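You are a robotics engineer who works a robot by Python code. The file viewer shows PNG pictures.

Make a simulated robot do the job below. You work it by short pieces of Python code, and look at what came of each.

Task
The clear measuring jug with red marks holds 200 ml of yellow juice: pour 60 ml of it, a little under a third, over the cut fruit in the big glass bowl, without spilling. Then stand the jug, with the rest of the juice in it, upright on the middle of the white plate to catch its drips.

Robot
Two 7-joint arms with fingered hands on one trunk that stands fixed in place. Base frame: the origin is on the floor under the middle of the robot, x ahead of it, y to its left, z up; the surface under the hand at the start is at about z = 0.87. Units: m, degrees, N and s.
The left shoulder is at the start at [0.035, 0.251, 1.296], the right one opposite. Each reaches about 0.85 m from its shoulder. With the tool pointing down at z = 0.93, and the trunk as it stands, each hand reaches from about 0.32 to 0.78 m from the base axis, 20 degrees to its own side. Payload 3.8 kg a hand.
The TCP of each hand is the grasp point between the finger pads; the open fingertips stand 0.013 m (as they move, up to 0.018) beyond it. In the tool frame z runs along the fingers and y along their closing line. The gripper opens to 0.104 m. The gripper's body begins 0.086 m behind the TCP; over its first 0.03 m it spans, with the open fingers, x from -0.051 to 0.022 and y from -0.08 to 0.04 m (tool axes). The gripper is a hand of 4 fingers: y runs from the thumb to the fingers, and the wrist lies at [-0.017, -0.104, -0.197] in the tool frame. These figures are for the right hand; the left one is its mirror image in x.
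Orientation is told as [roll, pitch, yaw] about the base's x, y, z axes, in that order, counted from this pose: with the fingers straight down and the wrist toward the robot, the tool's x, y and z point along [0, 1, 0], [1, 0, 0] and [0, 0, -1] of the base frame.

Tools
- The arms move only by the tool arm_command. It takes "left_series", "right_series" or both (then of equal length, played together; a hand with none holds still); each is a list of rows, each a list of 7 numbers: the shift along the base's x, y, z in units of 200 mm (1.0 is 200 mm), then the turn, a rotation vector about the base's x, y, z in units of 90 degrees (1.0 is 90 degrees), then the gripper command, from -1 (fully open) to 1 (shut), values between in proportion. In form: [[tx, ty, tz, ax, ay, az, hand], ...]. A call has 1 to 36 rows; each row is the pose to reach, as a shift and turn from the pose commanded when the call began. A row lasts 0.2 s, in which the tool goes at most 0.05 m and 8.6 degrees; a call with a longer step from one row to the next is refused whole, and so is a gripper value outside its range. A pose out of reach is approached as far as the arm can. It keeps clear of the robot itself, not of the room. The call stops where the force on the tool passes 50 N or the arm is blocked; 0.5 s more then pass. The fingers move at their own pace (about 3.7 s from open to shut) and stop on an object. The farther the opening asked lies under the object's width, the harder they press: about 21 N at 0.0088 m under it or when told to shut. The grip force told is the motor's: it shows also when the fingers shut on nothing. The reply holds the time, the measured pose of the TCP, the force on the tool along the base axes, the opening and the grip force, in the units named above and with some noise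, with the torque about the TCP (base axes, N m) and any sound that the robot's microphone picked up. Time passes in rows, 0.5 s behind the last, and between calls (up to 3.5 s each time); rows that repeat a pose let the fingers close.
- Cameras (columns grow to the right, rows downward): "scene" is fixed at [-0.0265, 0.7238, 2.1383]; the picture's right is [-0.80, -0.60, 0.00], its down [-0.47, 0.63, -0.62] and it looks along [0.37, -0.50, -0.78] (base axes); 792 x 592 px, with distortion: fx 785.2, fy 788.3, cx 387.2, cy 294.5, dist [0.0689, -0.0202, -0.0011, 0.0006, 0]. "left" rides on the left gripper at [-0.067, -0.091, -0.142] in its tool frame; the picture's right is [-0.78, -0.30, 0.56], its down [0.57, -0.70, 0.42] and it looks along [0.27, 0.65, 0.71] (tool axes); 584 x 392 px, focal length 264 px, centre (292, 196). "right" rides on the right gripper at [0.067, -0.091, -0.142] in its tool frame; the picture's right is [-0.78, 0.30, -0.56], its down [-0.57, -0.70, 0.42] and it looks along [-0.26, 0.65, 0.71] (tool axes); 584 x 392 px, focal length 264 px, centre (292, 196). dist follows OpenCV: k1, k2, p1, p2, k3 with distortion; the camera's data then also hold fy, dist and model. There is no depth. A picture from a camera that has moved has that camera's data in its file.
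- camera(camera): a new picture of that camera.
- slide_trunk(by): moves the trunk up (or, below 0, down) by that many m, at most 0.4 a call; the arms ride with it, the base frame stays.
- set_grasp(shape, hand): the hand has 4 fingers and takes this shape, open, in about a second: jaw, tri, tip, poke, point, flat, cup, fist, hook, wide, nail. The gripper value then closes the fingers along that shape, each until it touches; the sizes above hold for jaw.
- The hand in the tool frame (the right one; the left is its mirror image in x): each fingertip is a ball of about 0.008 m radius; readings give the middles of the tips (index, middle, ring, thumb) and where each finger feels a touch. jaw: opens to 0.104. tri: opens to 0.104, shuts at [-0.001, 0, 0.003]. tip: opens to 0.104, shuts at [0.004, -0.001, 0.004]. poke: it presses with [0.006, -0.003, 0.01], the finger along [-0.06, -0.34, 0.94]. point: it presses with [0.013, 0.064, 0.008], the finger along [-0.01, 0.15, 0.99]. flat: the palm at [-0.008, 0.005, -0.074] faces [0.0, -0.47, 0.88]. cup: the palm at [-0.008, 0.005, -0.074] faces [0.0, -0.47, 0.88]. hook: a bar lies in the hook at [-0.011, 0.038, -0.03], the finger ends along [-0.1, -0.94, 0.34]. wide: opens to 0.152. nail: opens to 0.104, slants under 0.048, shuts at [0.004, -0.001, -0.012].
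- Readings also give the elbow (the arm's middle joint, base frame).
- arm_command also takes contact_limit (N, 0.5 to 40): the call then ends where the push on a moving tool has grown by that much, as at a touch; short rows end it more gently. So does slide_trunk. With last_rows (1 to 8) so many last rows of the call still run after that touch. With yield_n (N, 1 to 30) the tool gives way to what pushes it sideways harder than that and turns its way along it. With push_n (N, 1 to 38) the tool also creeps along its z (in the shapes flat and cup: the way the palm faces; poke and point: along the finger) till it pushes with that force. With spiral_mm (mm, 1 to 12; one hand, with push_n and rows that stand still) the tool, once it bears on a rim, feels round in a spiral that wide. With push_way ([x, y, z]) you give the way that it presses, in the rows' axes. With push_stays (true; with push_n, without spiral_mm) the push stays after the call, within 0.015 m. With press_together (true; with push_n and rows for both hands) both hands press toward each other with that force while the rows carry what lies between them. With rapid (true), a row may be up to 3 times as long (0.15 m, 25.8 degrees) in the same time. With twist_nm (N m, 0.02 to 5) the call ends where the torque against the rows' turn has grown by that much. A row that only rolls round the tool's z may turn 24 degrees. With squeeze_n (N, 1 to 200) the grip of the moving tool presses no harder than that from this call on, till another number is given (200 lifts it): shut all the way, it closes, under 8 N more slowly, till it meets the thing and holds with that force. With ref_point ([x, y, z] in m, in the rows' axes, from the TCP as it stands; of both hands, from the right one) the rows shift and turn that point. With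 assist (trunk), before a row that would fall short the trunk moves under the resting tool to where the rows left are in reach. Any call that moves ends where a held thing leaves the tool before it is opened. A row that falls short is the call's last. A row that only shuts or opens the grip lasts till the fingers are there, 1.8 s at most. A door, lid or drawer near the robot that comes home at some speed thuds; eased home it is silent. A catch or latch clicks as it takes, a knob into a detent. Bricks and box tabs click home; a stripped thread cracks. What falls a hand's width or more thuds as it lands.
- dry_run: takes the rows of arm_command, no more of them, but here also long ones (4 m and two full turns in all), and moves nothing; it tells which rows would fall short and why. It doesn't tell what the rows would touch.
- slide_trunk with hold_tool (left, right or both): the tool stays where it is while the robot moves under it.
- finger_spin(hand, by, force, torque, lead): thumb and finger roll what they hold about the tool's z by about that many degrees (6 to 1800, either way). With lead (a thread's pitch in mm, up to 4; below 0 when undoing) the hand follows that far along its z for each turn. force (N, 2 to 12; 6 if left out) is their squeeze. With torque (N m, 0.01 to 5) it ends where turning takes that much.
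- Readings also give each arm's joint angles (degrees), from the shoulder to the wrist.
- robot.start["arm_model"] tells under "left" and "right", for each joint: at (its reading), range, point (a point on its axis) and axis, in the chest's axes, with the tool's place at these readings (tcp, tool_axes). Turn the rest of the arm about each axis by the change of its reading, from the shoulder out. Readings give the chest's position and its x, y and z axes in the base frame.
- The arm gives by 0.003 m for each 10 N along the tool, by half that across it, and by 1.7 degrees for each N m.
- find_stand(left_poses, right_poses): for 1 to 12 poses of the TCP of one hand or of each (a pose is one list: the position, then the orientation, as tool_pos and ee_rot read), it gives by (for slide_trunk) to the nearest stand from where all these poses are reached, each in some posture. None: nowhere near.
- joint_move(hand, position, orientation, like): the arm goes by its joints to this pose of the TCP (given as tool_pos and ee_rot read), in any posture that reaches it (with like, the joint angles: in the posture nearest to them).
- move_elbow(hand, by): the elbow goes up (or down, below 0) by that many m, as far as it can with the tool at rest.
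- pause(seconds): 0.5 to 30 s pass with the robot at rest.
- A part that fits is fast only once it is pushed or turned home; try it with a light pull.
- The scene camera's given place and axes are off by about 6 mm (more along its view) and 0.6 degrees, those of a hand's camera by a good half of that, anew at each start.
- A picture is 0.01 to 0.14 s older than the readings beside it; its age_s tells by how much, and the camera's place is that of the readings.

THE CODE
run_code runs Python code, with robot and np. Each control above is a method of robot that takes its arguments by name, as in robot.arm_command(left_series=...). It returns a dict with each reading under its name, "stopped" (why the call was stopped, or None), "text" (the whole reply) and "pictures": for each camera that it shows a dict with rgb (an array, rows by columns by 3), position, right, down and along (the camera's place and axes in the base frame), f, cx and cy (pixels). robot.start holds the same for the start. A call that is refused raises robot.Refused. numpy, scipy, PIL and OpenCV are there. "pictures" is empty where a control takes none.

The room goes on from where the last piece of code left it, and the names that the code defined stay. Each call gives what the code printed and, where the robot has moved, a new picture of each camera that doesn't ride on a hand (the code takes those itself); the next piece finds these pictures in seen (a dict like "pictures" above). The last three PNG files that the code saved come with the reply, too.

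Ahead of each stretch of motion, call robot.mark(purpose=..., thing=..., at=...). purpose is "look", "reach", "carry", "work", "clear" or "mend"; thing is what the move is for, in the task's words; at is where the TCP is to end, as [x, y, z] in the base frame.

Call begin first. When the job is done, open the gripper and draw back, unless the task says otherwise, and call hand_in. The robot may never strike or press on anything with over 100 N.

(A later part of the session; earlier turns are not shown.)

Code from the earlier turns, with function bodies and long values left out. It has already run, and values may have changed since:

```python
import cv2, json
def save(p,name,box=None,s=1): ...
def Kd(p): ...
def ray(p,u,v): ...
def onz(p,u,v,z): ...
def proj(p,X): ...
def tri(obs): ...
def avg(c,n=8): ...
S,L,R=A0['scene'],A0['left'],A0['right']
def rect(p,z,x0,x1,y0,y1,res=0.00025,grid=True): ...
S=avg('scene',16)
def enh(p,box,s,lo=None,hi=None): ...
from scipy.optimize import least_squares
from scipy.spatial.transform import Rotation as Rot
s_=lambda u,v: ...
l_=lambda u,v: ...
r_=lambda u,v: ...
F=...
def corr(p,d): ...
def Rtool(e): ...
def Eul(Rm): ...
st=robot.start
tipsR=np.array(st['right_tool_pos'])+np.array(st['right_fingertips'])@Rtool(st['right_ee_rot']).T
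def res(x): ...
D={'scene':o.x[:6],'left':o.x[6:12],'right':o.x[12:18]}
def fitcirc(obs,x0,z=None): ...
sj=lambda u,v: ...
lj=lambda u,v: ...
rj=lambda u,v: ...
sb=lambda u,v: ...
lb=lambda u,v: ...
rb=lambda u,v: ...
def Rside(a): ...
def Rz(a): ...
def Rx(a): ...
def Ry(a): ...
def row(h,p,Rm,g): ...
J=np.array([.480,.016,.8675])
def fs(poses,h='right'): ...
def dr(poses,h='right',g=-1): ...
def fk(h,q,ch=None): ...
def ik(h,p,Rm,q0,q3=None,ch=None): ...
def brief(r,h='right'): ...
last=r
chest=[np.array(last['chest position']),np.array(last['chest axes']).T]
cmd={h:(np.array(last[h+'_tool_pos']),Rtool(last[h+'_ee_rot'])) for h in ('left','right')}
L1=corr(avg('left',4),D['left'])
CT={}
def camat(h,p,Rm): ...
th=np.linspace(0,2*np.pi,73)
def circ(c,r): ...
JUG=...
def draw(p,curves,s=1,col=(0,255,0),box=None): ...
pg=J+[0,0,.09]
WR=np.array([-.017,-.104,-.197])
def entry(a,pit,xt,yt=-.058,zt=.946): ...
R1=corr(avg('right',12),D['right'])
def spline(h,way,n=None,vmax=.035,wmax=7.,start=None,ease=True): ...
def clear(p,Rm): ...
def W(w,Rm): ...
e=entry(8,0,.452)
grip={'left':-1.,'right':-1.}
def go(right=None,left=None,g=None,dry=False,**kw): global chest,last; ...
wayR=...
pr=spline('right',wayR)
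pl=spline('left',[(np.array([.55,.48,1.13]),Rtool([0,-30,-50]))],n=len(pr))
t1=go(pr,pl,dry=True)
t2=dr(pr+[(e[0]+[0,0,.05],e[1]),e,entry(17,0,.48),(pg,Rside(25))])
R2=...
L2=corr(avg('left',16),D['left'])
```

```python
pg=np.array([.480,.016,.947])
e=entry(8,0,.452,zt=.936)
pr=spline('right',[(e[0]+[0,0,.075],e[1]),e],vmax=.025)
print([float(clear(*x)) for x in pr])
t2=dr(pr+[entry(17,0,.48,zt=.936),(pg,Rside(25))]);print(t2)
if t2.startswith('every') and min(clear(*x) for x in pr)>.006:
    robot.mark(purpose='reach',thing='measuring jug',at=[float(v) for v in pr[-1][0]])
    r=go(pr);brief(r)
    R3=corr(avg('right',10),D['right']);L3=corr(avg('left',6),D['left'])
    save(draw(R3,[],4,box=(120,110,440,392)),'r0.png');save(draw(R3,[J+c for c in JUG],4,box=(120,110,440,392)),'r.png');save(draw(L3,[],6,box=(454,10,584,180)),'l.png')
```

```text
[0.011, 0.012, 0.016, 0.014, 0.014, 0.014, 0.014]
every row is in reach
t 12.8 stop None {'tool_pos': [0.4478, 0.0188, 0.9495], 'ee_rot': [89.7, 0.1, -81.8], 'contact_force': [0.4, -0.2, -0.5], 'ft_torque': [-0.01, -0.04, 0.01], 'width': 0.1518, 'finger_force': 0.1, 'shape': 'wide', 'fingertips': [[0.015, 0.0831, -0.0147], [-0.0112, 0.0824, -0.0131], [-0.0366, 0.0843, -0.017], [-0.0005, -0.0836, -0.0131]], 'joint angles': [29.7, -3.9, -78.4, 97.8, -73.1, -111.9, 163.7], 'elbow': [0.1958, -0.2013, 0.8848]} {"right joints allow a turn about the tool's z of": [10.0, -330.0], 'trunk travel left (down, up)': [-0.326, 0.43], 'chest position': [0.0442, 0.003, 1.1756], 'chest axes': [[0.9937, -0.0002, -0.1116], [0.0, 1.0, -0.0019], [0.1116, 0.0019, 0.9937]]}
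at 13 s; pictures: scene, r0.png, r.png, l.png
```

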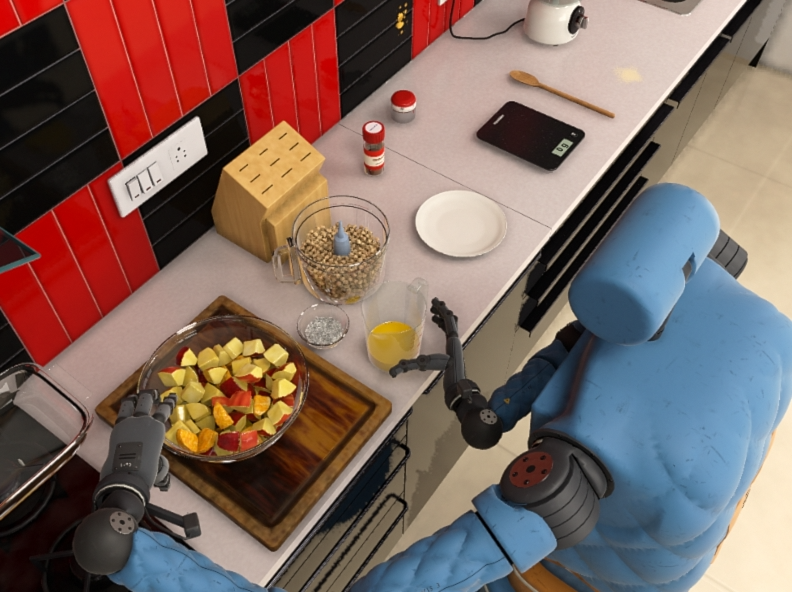

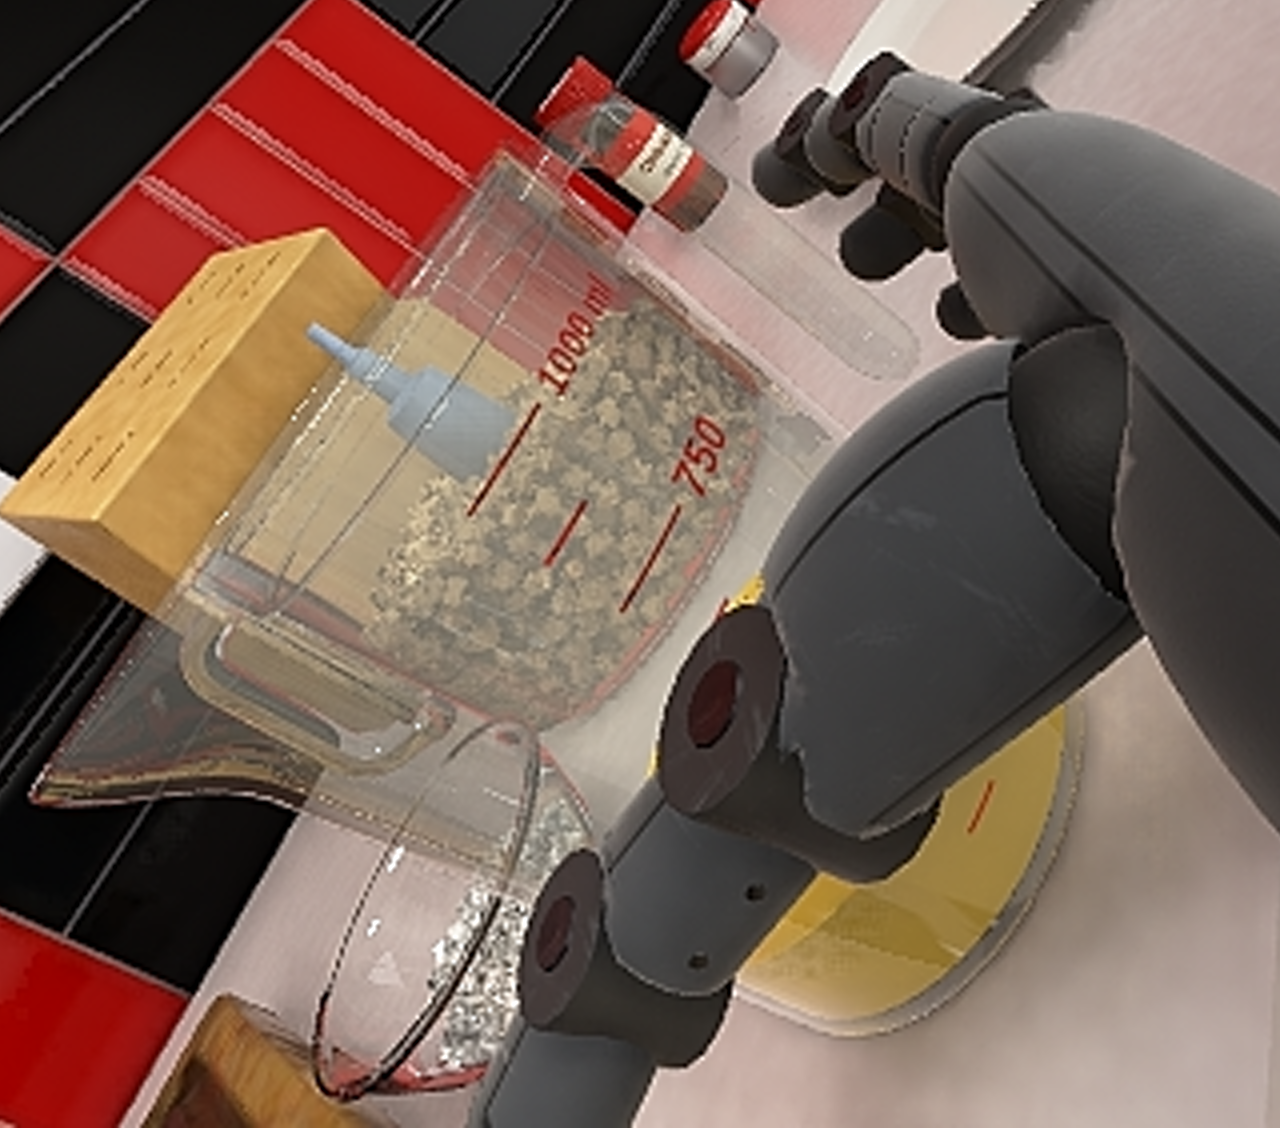

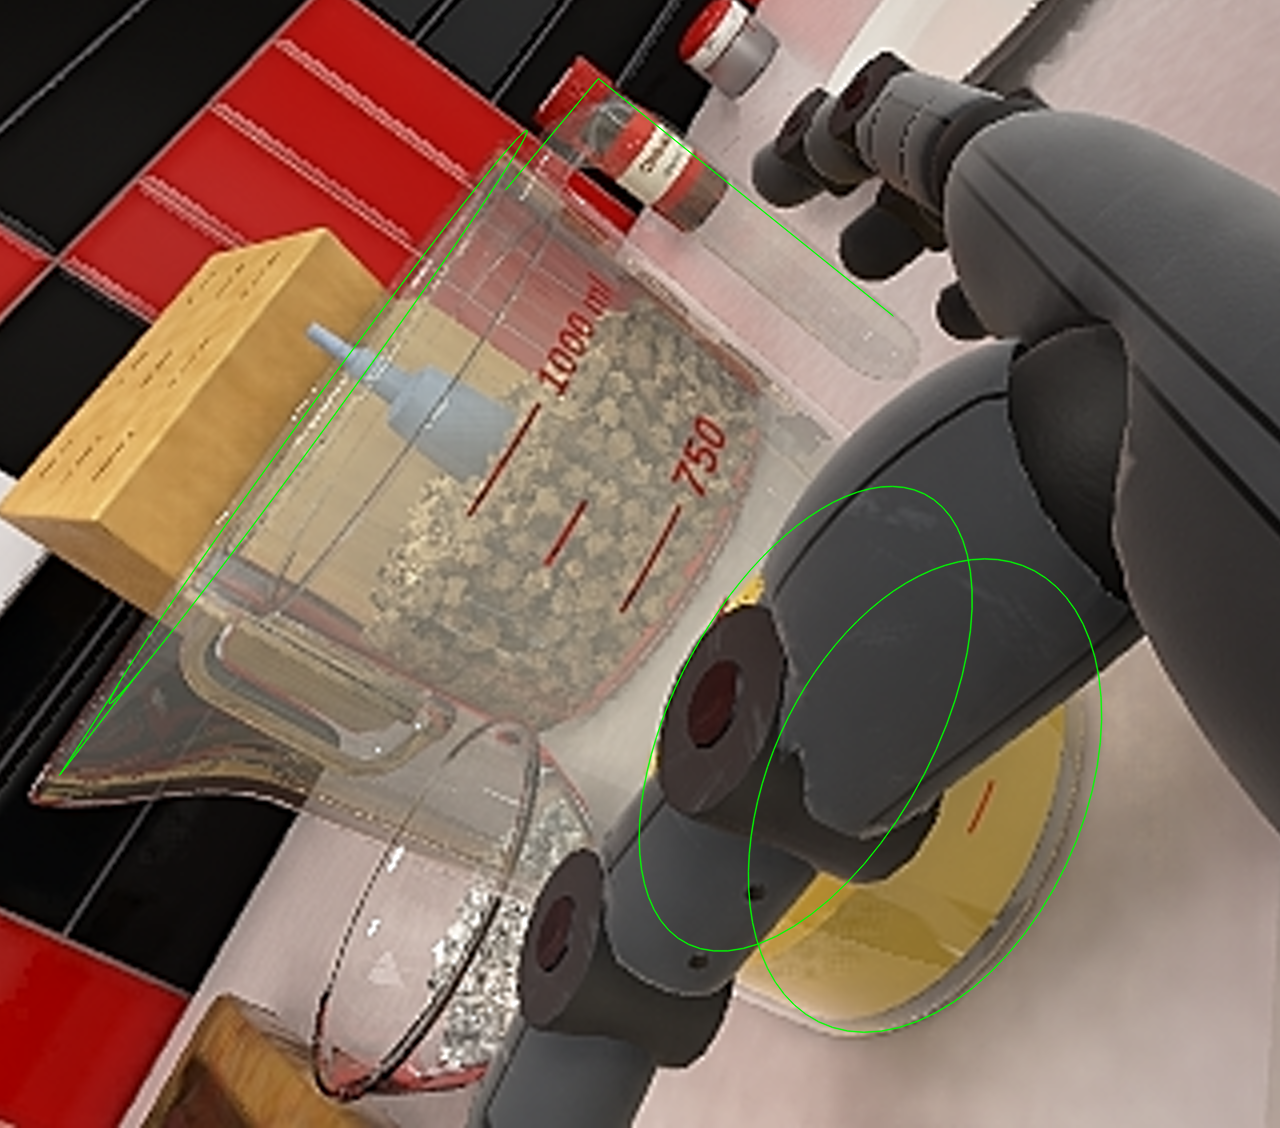

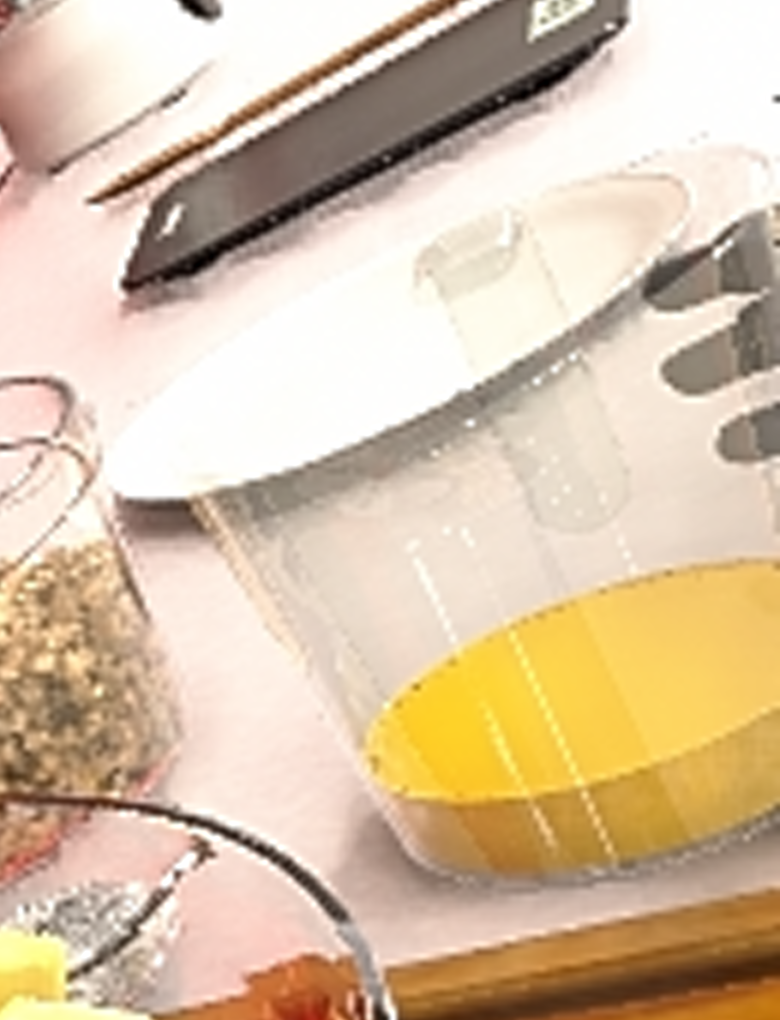

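```python
save(R3,'r.png',(0,0,584,392),2.5)
save(R2,'r0.png',(0,0,584,392),2.5)
im=draw(R3,[],8,box=(290,115,390,215))
tp=np.array(last['right_tool_pos'])+np.array(last['right_fingertips'])@Rtool(last['right_ee_rot']).T
for X in tp[:3]:
    u=(proj(R3,X)[0]-[290,115])*8;rad=.008/((X-R3['position'])@R3['along'])*264.5*8
    im=np.ascontiguousarray(im);cv2.circle(im,(int(u[0]),int(u[1])),int(rad),(0,255,0),1);print(u,rad)
save(im,'l.png')
```

```text
[205.6965 289.0225] 77.4324737024614
[379.2664 452.432 ] 74.83361763250662
[576.4861 562.5043] 73.16861656658384
at 13 s; pictures: r.png, r0.png, l.png
```

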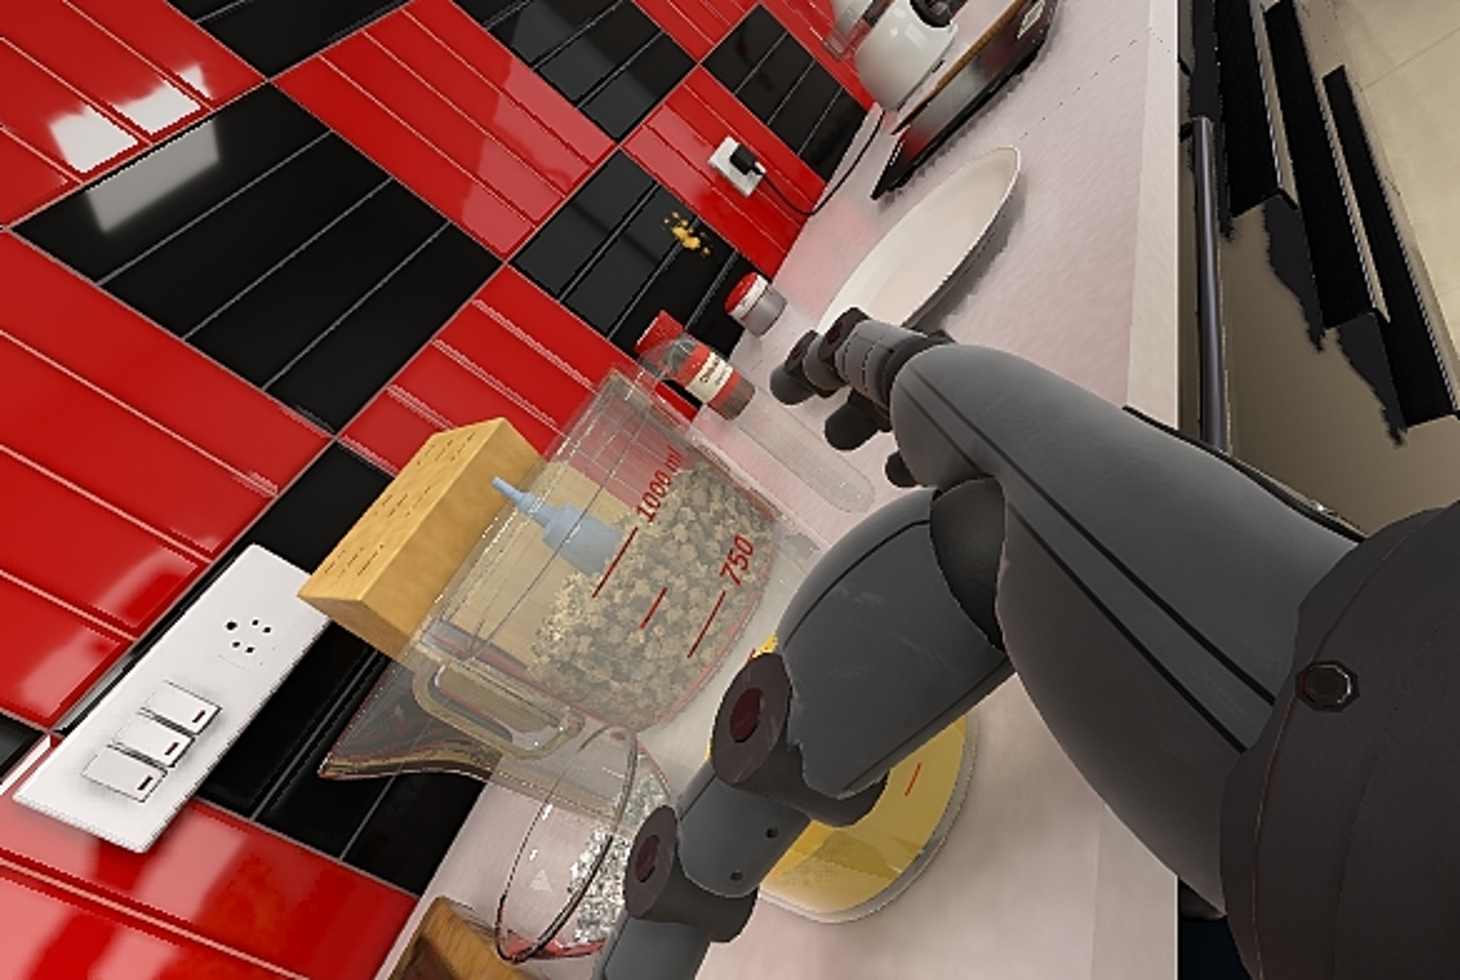

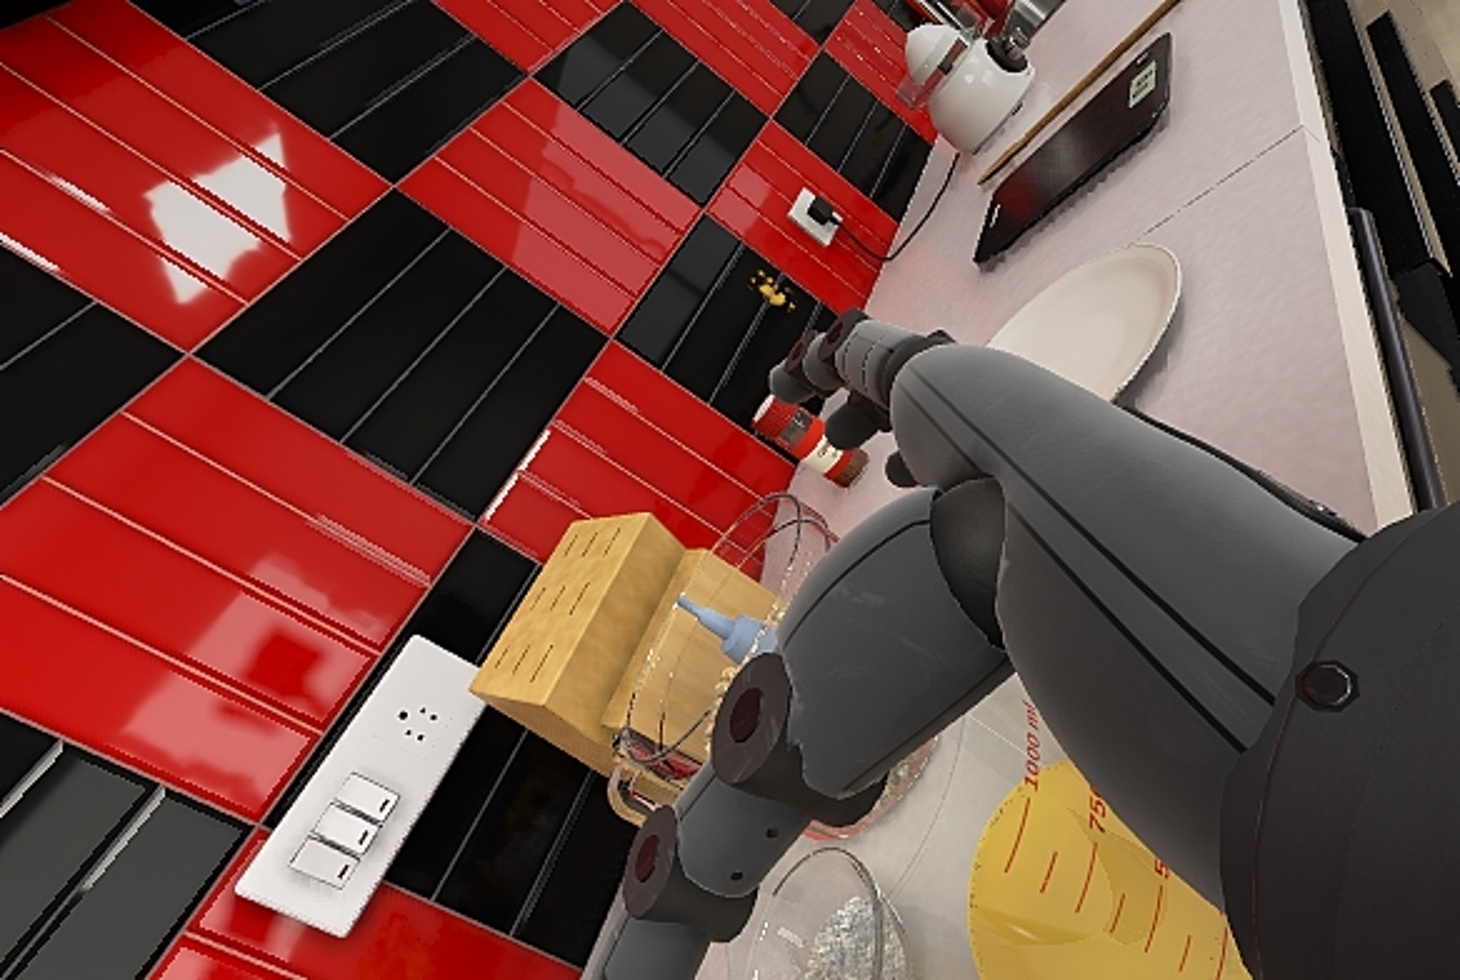

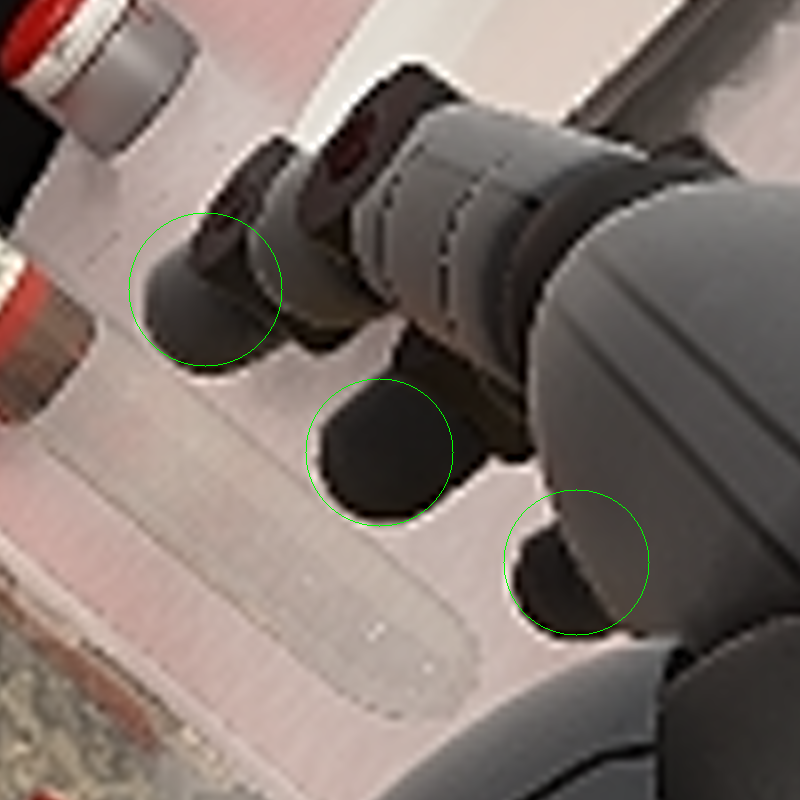

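```python
def uncorr(p,d):
    q=dict(p);M2=np.array([p['right'],p['down'],p['along']]).T
    M=M2@Rot.from_rotvec(d[3:6]).as_matrix().T
    q['position']=p['position']-M@d[:3];q['right'],q['down'],q['along']=M.T;return q
V={'S':(S,0),'L':(L,1),'R':(R,2),'R2':(uncorr(R2,D['right']),2),'R3':(uncorr(R3,D['right']),2),'R1':(uncorr(R1,D['right']),2),'L2':(uncorr(L2,D['left']),1),'L1':(uncorr(L1,D['left']),1)}
a2=lambda u,v:('R2',u/2.5,v/2.5);a3=lambda u,v:('R3',u/2.5,v/2.5);b2=lambda u,v:('L2',u/2,v/2);a1=lambda u,v:('R1',u/2,v/2);b1=lambda u,v:('L1',u/2,v/2)
z2=lambda u,v:('R2',290+u/5,240+v/5);z3=lambda u,v:('R3',120+u/4,110+v/4);zl=lambda u,v:('L2',474+u/8,20+v/8)
F2=[(list(f[0]),f[1]) for f in F]
F2[0][0].extend([a2(403,715),a3(231,625),b1(634,35)])
F2[1][0].extend([a2(384,805),a3(200,716)])
F2[2][0].extend([a1(313,64),b1(655,285)])
F2[5][0].extend([a2(476,524),a3(335,438),a1(727,20),b2(616,181)])
F2[10][0].extend([a2(259,827),a3(52,733),b1(495,84),b2(503,286)])
F2[11][0].extend([a2(571,522),a3(431,434)])
F2[12][0].extend([a2(469,688),a3(297,593),b1(724,67),b2(638,250)])
F2[13][0].extend([a2(650,512),a3(503,417),a1(659,158),b2(765,180)])
F2[15][0].extend([a1(211,115),b1(722,356)])
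F2[16][0].extend([a2(681,600),a3(496,482),a1(375,279),b1(1073,192)])
F2+=[([s_(1003,22),a2(612,338),a3(505,263),a1(947,258),b2(698,110)],None),
 ([s_(196,2),a2(189,354),b2(330,84)],None),
 ([a2(394,187),a3(271,81)],None),([a2(705,209),a3(618,145)],None)]
n0=len(F2)
F2+=[([z2(607,397),z3(539,404)],None),([z2(561,545),z3(469,515)],None),([z2(662,505),z3(585,501)],None),([z2(633,585),z3(546,566)],None),([z2(742,485),z3(680,507)],None),([z2(704,625),z3(621,612)],None),
 ([z3(905,372),zl(632,633)],None),([z3(30,800),('L',484+345/7,252+772/7)],None)]
X0=np.array([tri([(V[c][0],u,v) for c,u,v in f[0]])[0] for f in F2])
names=list(V)
def cams(x): return {k:corr(corr(V[k][0],x[6*V[k][1]:6*V[k][1]+6]),np.r_[0,0,0,x[19+3*i:22+3*i]]) for i,k in enumerate(names)}
NV=19+3*len(names)
tobs=np.array([[211,308],[386,455],[578,577]])/8+[290,115]
def res(x):
    cs=cams(x);X=x[NV:].reshape(-1,3);r=[]
    for k in names:
        ob=[(i,u,v) for i,f in enumerate(F2) for c,u,v in f[0] if c==k];ob=np.array(ob)
        r+=list(((proj(cs[k],X[ob[:,0].astype(int)])-ob[:,1:])/.5).ravel())
    r+=[(Xi[2]-x[18])/.001 for f,Xi in zip(F2,X) if f[1]]
    r.append((x[18]-.87)/.004)
    r+=list((proj(cs['S'],tipsR[3])[0]-[1378/3,388/3])/1.)
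    r+=list(((proj(cs['R3'],tp[:3])-tobs)/1.).ravel())
    r+=list(x[0:3]/.005)+list(x[3:6]/.007)+list(x[19:NV]/.001)
    for i in (6,12): r+=list(x[i:i+3]/.0025)+list(x[i+3:i+6]/.004)
    return np.array(r)
o=least_squares(res,np.r_[np.zeros(18),.87,np.zeros(3*len(names)),X0.ravel()],loss='soft_l1')
print(o.cost,len(o.fun)-len(o.x),np.abs(o.fun).max(),o.x[:18].reshape(3,6),o.x[18]);XB=o.x[NV:].reshape(-1,3);print(XB[n0:])
D={'scene':o.x[:6],'left':o.x[6:12],'right':o.x[12:18]};CV=cams(o.x);ZC=o.x[18]
Sc,Lc,Rc=CV['S'],CV['L'],CV['R']
cv_=lambda t:(CV[t[0]],t[1],t[2])
print('rim',fitcirc([sj(440,152),sj(340,168),sj(118,410),sj(768,420),sj(750,330),sj(560,178),sj(600,645),lj(680,172),lj(500,205),lj(400,265),lj(345,325),rj(0,95),rj(100,175),rj(175,300),rj(190,400),cv_(zl(820,124)),cv_(zl(730,130))],[.48,.01,1,.055]))
print('juice',fitcirc([sj(430,555),sj(280,602),sj(182,770),sj(690,770),sj(430,992),sj(600,610),sj(250,925),sj(620,930),lj(560,338),lj(690,355),lj(400,385),lj(325,520),lj(400,715),lj(550,845),lj(690,900),rj(0,318),rj(100,350),rj(170,410)]+[cv_(t) for t in (z2(484,600),z2(520,440),z2(670,318),z2(510,745),z2(590,358),zl(328,925),zl(470,992),zl(700,945),zl(870,875),zl(820,668),zl(600,718),zl(450,790))],[.48,.01,.9,.05]))
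def tangent(t,c):
    o_,r_=ray(*cv_(t));s=((c-o_[:2])@r_[:2])/(r_[:2]@r_[:2]);X=o_+s*r_;return np.linalg.norm(X[:2]-c),X[2]
for t in (z3(300,808),z3(470,878),z3(740,998),z3(620,245),z3(800,400),z3(505,143)): print(tangent(t,np.array([.480,.017])))
```

```text
622.3256367772806 132 219.43212710985944 [[ 0.0016 -0.0015  0.0022 -0.0033  0.001   0.0021]
 [-0.0025  0.001  -0.0014  0.0053 -0.0029 -0.0016]
 [-0.0007 -0.0009 -0.0025  0.0018  0.0032 -0.0004]] 0.8710661598219974
[[ 0.4234  0.0223  0.9898]
 [ 0.4272  0.04    0.9898]
 [ 0.425   0.03    0.9768]
 [ 0.4283  0.0397  0.9765]
 [ 0.4253  0.0221  0.963 ]
 [ 0.4288  0.0394  0.9633]
 [ 0.479  -0.0714  0.8992]
 [ 0.4792  0.0908  1.0132]]
rim (array([0.4795, 0.0172, 1.0132, 0.0591]), np.float64(0.0006831629669298812))
juice (array([0.4792, 0.0186, 0.9007, 0.0504]), np.float64(0.001088669550587763))
(np.float64(0.05907568206506568), np.float64(0.9778981006865669))
(np.float64(0.056622383500008276), np.float64(0.9459764138067239))
(np.float64(0.053380010296738625), np.float64(0.8860913993414221))
(np.float64(0.05392926676303984), np.float64(0.985909788925003))
(np.float64(0.05096898862080895), np.float64(0.9384768666008607))
(np.float64(0.05605043243563988), np.float64(1.0134069247560076))
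at 13 s; pictures: none, as the robot has not moved
```

```python
for i,f in enumerate(F2):
    for ob in list(f[0]):
        er=proj(CV[ob[0]],XB[i])[0]-ob[1:]
        if np.abs(er).max()>1.5:
            print(i,ob,er)
            if np.abs(er).max()>3 and len(f[0])>2: f[0].remove(ob)
o=least_squares(res,o.x,loss='soft_l1')
print(o.cost,len(o.fun)-len(o.x),np.abs(o.fun).max(),o.x[:18].reshape(3,6),o.x[18]);XB=o.x[NV:].reshape(-1,3);print(XB[n0:])
D={'scene':o.x[:6],'left':o.x[6:12],'right':o.x[12:18]};CV=cams(o.x);ZC=o.x[18]
Sc,Lc,Rc=CV['S'],CV['L'],CV['R']
print('rim',fitcirc([sj(440,152),sj(340,168),sj(118,410),sj(768,420),sj(750,330),sj(560,178),sj(600,645),lj(680,172),lj(500,205),lj(400,265),lj(345,325),rj(0,95),rj(100,175),rj(175,300),rj(190,400),cv_(zl(820,124)),cv_(zl(730,130))],[.48,.01,1,.055]))
print('juice',fitcirc([sj(430,555),sj(280,602),sj(182,770),sj(690,770),sj(430,992),sj(600,610),sj(250,925),sj(620,930),lj(560,338),lj(690,355),lj(400,385),lj(325,520),lj(400,715),lj(550,845),lj(690,900),rj(0,318),rj(100,350),rj(170,410)]+[cv_(t) for t in (z2(484,600),z2(520,440),z2(670,318),z2(510,745),z2(590,358),zl(328,925),zl(470,992),zl(700,945),zl(870,875),zl(820,668),zl(600,718),zl(450,790))],[.48,.01,.9,.05]))
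for t in (z3(300,808),z3(470,878),z3(740,998),z3(620,245),z3(800,400),z3(505,143)): print(tangent(t,np.array([.480,.018])))
print('bowl',fitcirc([sb(170,710),sb(215,580),sb(330,492),sb(460,464),sb(590,497),sb(665,750),sb(580,852),sb(430,908),sb(280,880),sb(200,802),lb(310,864),lb(450,908),lb(560,1050),lb(603,1220),lb(580,1360),lb(55,1200),lb(200,895)]+[cv_(b2(*t)) for t in ((607,530),(930,290),(1045,380),(720,622),(900,577))],[.63,.31,1,.13]))
print('plate',fitcirc([sb(1005,187),sb(1140,90),sb(1281,195),sb(1150,291),sb(1050,115),sb(1240,122),sb(1050,262),sb(1245,260),rb(820,1020),rb(700,1075),rb(630,1180),rb(609,1280),rb(620,1370),rb(900,1045),rb(980,1260)]+[cv_(t) for t in (a3(1005,147),a3(1021,165),a3(980,243),a3(900,215),a3(930,300),a2(1150,244),a2(1181,275),a2(1150,355),a2(1050,287))],[.56,-.34,.89,.09]))
for t in (z3(700,245),z3(850,362),z3(730,187),z3(890,315)):
    o_,r_=ray(*cv_(t));print([np.round(o_+r_*(x-o_[0])/r_[0],4) for x in (.471,.480,.489)])
```

```text
13 ('R1', 329.5, 79.0) [-32.3718  48.8879]
18 ('S', 276.0, 344.0) [2.2761 0.1633]
21 ('L2', 349.0, 55.0) [-1.8785  0.0724]
22 ('R2', 75.6, 141.6) [ -0.6613 109.7161]
22 ('L2', 165.0, 42.0) [42.0695 55.9082]
45.07178718320733 128 4.648327496385718 [[-0.0005 -0.0006  0.0018 -0.0026  0.0023  0.002 ]
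 [-0.0017  0.0007 -0.0016  0.0058 -0.0045 -0.0001]
 [-0.0007 -0.0007 -0.0024  0.0021  0.0039  0.0001]] 0.8707489408645518
[[ 0.4236  0.0223  0.9896]
 [ 0.4274  0.04    0.9896]
 [ 0.4252  0.03    0.9766]
 [ 0.4284  0.0397  0.9763]
 [ 0.4254  0.0221  0.9628]
 [ 0.429   0.0394  0.9631]
 [ 0.4794 -0.0717  0.8987]
 [ 0.4793  0.0907  1.013 ]]
rim (array([0.4798, 0.017 , 1.0127, 0.059 ]), np.float64(0.0006521500174297983))
juice (array([0.4794, 0.0186, 0.9002, 0.0504]), np.float64(0.0011371244877152436))
(np.float64(0.05803298718192755), np.float64(0.9777469473191563))
(np.float64(0.05559470559133674), np.float64(0.9458674772043035))
(np.float64(0.05237881504202117), np.float64(0.8860660993667013))
(np.float64(0.054684919604951955), np.float64(0.9858013325250523))
(np.float64(0.051724652304567784), np.float64(0.9385402333123928))
(np.float64(0.056804134345289206), np.float64(1.0131915208930673))
bowl (array([0.613 , 0.3184, 1.0114, 0.1424]), np.float64(0.001755968925104035))
plate (array([ 0.554 , -0.3329,  0.8896,  0.1006]), np.float64(0.0036537908859154244))
[array([ 0.471 , -0.0567,  0.9651]), array([ 0.48  , -0.064 ,  0.9625]), array([ 0.489 , -0.0713,  0.9598])]
[array([ 0.471 , -0.0566,  0.9194]), array([ 0.48  , -0.0639,  0.9144]), array([ 0.489 , -0.0712,  0.9094])]
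[array([ 0.471 , -0.0759,  0.9651]), array([ 0.48  , -0.0842,  0.9624]), array([ 0.489 , -0.0925,  0.9597])]
[array([ 0.471 , -0.0761,  0.9136]), array([ 0.48  , -0.0843,  0.9083]), array([ 0.489 , -0.0926,  0.903 ])]
at 13 s; pictures: none, as the robot has not moved
```

```python
J=np.array([.480,.019,.870])
pm,Rm_=np.array(last['right_tool_pos']),Rtool(last['right_ee_rot'])
p=corr(V['R3'][0],D['right'])
CT['right']=(Rm_.T@(p['position']-pm),Rm_.T@np.array([p['right'],p['down'],p['along']]).T);print(CT['right'])
ct=camat('right',np.zeros(3),np.eye(3))
def onx(u,v,x):
    o_,r_=ray(ct,u,v);return o_+r_*(x-o_[0])/r_[0]
for x in (.020,.022,.024):
    print(x,'jaw dip',onx(1048/3.5,618/3.5,x),'pip',onx(1108/3.5,578/3.5,x),'wide dip',onx(290+232/8,115+200/8,x+.002),'pip',onx(290+348/8,115+148/8,x+.002))
for x in (.008,.012): print('thumb ip',onx(645/2.5,858/2.5,x),'mcp',onx(745/2.5,712/2.5,x+.003),'jaw',onx(928/3.5,1107/3.5,x),onx(1052/3.5,985/3.5,x+.003))
pg=np.array([.480,.019,.947])
for a in (14,18):
  Rg=Rside(a)
  for psi in (15,25,35):
    Q=Rz(psi)@Rx(-80);lip=np.array([.605,.31,1.05]);l=np.array([0,.072,.066])
    print(a,psi,lip-Q@l+Q@Rg@WR,dr([(pg,Rg),(pg+[0,0,.06],Rg),(pg+[.04,.02,.15],Rz(psi/2)@Rg),(np.array([.61,.2,1.13]),Rz(psi)@Rx(-30)@Rg),(lip-Q@l,Q@Rg)])[:160])
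```

```text
(array([ 0.0681, -0.0918, -0.1447]), array([[-0.7762, -0.5715, -0.2664],
       [ 0.2926, -0.7007,  0.6507],
       [-0.5585,  0.4271,  0.7111]]))
0.02 jaw dip [ 0.02    0.0469 -0.015 ] pip [ 0.02    0.0426 -0.0369] wide dip [ 0.022   0.0782 -0.0291] pip [ 0.022   0.0651 -0.0496]
0.022 jaw dip [ 0.022   0.0411 -0.0204] pip [ 0.022   0.037  -0.0414] wide dip [ 0.024   0.0708 -0.0341] pip [ 0.024   0.0583 -0.0537]
0.024 jaw dip [ 0.024   0.0354 -0.0258] pip [ 0.024   0.0314 -0.0459] wide dip [ 0.026   0.0635 -0.0391] pip [ 0.026   0.0515 -0.0578]
thumb ip [ 0.008  -0.0641 -0.0182] mcp [ 0.011  -0.0412 -0.0437] jaw [ 0.008  -0.0512 -0.0155] [ 0.011  -0.0398 -0.0451]
thumb ip [ 0.012  -0.066  -0.0266] mcp [ 0.015  -0.0447 -0.0508] jaw [ 0.012  -0.0539 -0.0241] [ 0.015  -0.0434 -0.0521]
14 15 [0.4181 0.1719 1.0541] every row is in reach
14 25 [0.4449 0.1416 1.0541] every row is in reach
14 35 [0.4766 0.1163 1.0541] every row is in reach
18 15 [0.4157 0.1685 1.069 ] every row is in reach
18 25 [0.4431 0.1378 1.069 ] every row is in reach
18 35 [0.4755 0.1123 1.069 ] every row is in reach
at 13 s; pictures: scene
```

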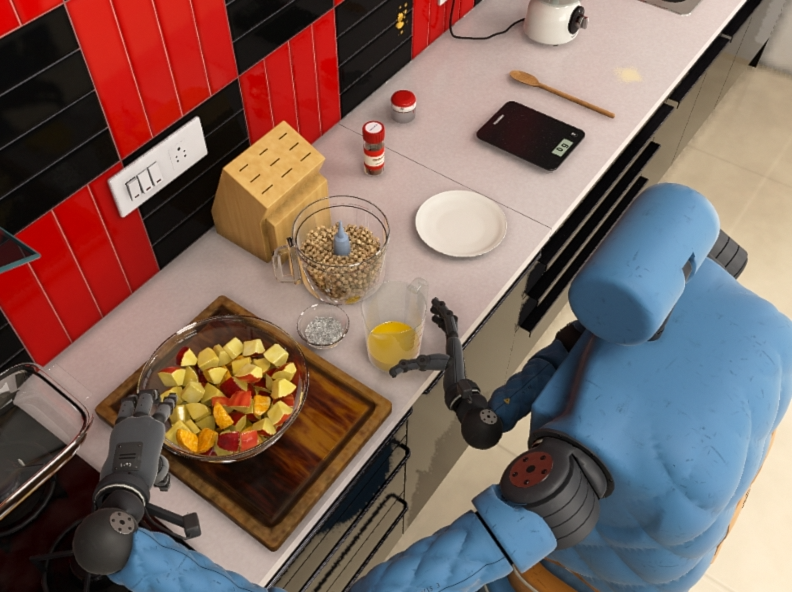

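```python
S3=corr(avg('scene',16),D['scene'])
ims=[rect(S3,z,.33,.56,-.10,.13,.00033) for z in (.9495+.013,.9495)]
save(np.clip(255*(np.hstack(ims)/255.)**.6,0,255),'s.png')
ct['rgb']=R['rgb'];im=np.ascontiguousarray(draw(ct,[],5,box=(220,120,420,392)))
for X in np.array(st['right_fingertips']):
    d=X-ct['position'];d/=np.linalg.norm(d);a=np.cross(d,[1,0,0]);a/=np.linalg.norm(a);b=np.cross(d,a)
    u=(proj(ct,X+.008*(np.outer(np.cos(th),a)+np.outer(np.sin(th),b)))-[220,120])*5
    cv2.polylines(im,[u.astype(np.int32)],True,(0,255,0),1)
save(255*(im/255.)**.7,'r.png')
```

```text
at 13 s; pictures: s.png, r.png
```

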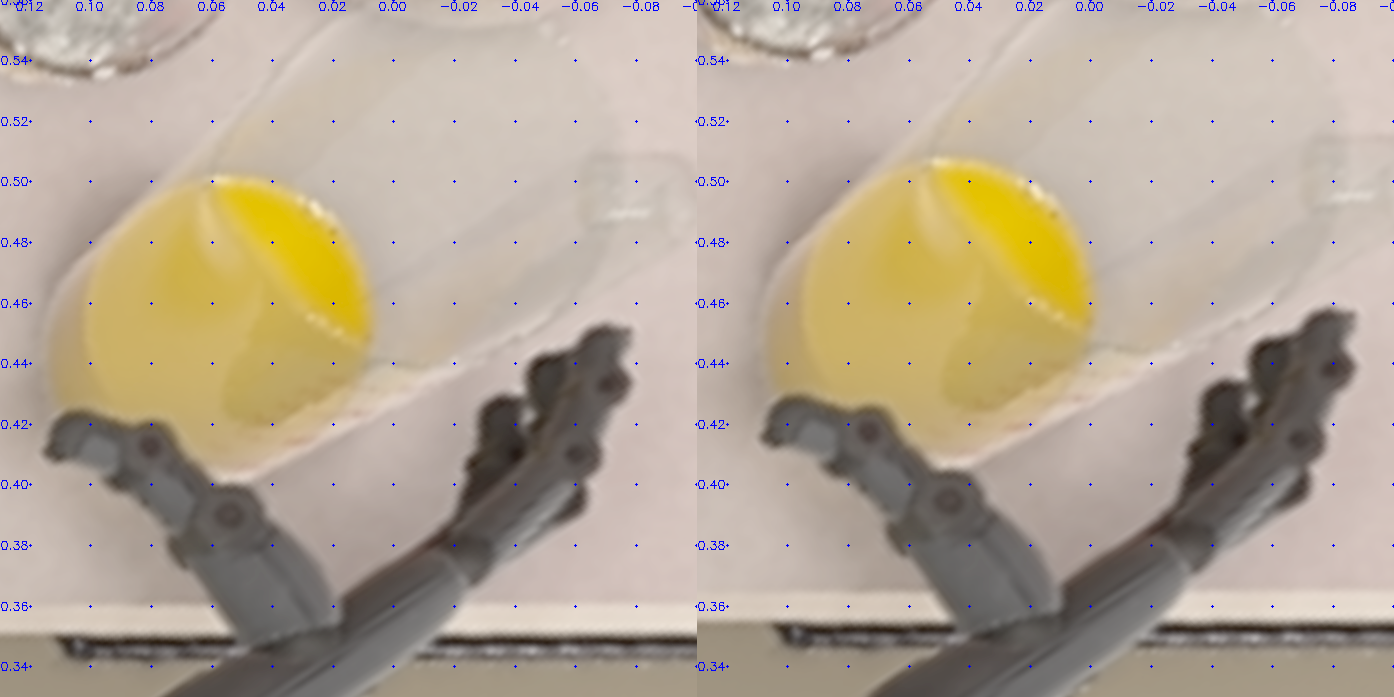

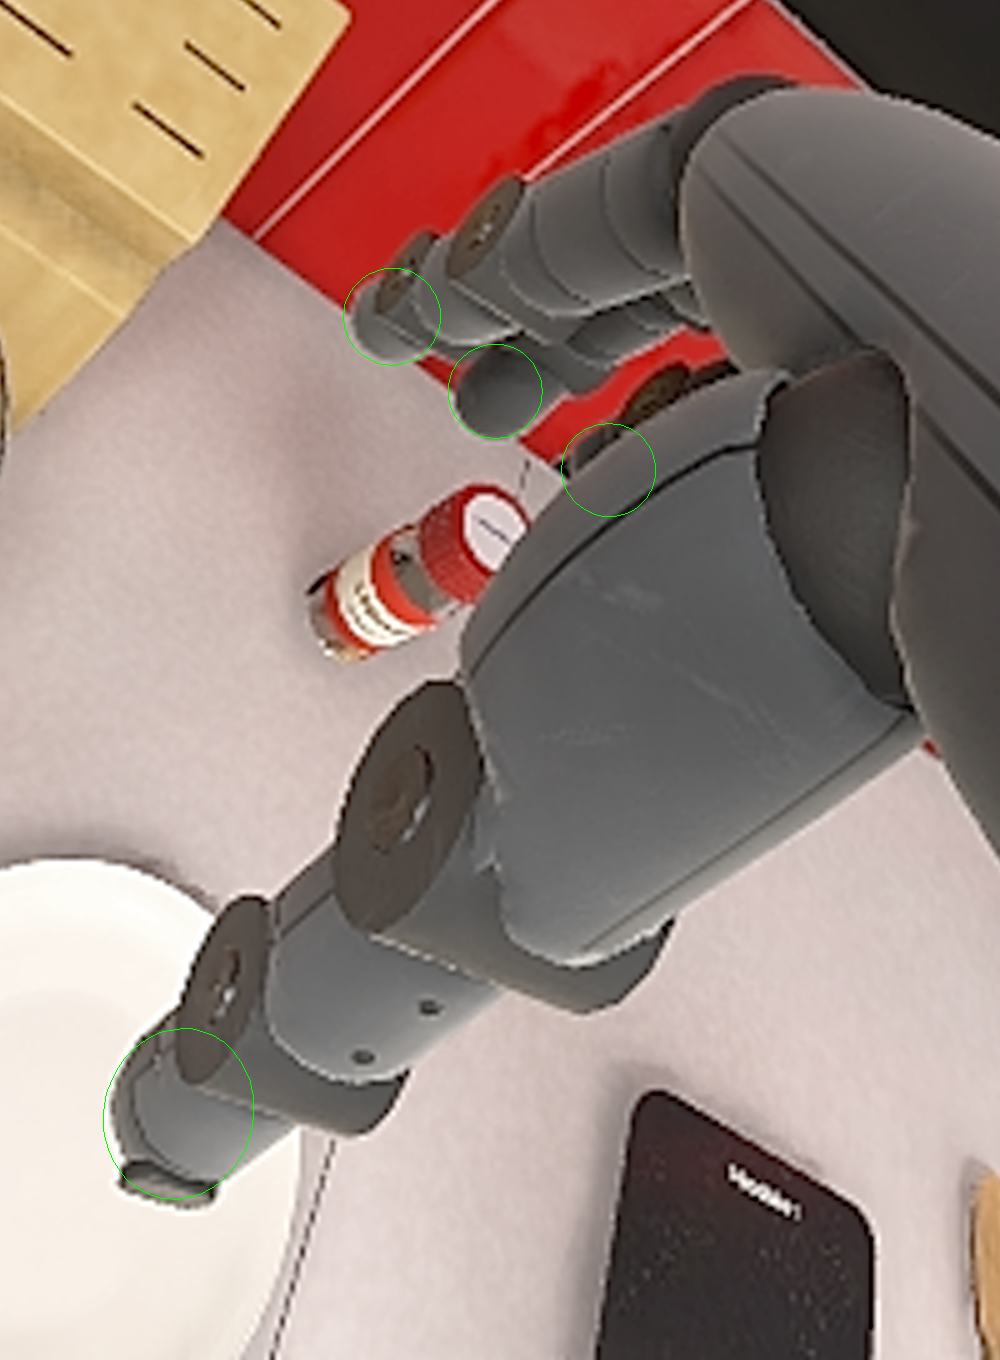

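```python
AG=22;Rg=Rside(AG);pg=np.array([.480,.019,.946])-.0185*Rg[:,2]
gw=lambda w:1-2*w/.152
p0=cmd['right'][0]
ss=[.01,.03,.07,.14,.26,.42,.6,.76,.88,.96,1]
ws=[.143,.135,.128,.122,.120,.119,.118,.117,.116,.116,.116]
pr=[(p0+(pg-p0)*s,Rside(8+(AG-8)*s)) for s in ss]
t=go(pr,g=[gw(w) for w in ws],dry=True);print(t)
if t.startswith('every'):
    robot.mark(purpose='reach',thing='measuring jug',at=[float(v) for v in pg])
    r=go(pr,g=[gw(w) for w in ws],contact_limit=3);brief(r)
    R4=corr(avg('right',8),D['right']);L4=corr(avg('left',4),D['left']);S4=corr(avg('scene',6),D['scene'])
    MK=XB[n0:n0+6]
    save(draw(R4,[MK[0:2],MK[2:4],MK[4:6]],4,box=(120,110,440,392)),'r.png');save(draw(L4,[],6,box=(454,10,584,180)),'l.png')
    im=rect(S4,.958,.33,.56,-.10,.13,.00033);cv2.circle(im,(int((.13-.019)/.00033),int(.08/.00033)),int(.0547/.00033),(0,255,0),1);save(255*(im/255.)**.7,'s.png')
```

```text
every row is in reach
t 15.4 stop None {'tool_pos': [0.4636, 0.0121, 0.9474], 'ee_rot': [89.9, 0.1, -68.2], 'contact_force': [0.0, 0.2, 0.3], 'ft_torque': [-0.01, 0.01, 0.03], 'width': 0.1145, 'finger_force': 0.0, 'shape': 'wide', 'fingertips': [[0.013, 0.0659, -0.0002], [-0.011, 0.0655, 0.0009], [-0.0343, 0.0663, -0.0028], [-0.0001, -0.0662, -0.0015]], 'joint angles': [27.3, 5.6, -75.6, 107.4, -69.1, -96.1, 163.8], 'elbow': [0.1828, -0.2553, 0.8754]} {"right joints allow a turn about the tool's z of": [20.0, -340.0], 'trunk travel left (down, up)': [-0.326, 0.43], 'chest position': [0.0443, 0.0026, 1.1756], 'chest axes': [[0.9937, -0.0002, -0.1117], [0.0, 1.0, -0.0016], [0.1117, 0.0016, 0.9937]]}
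at 15 s; pictures: scene, r.png, l.png, s.png
```

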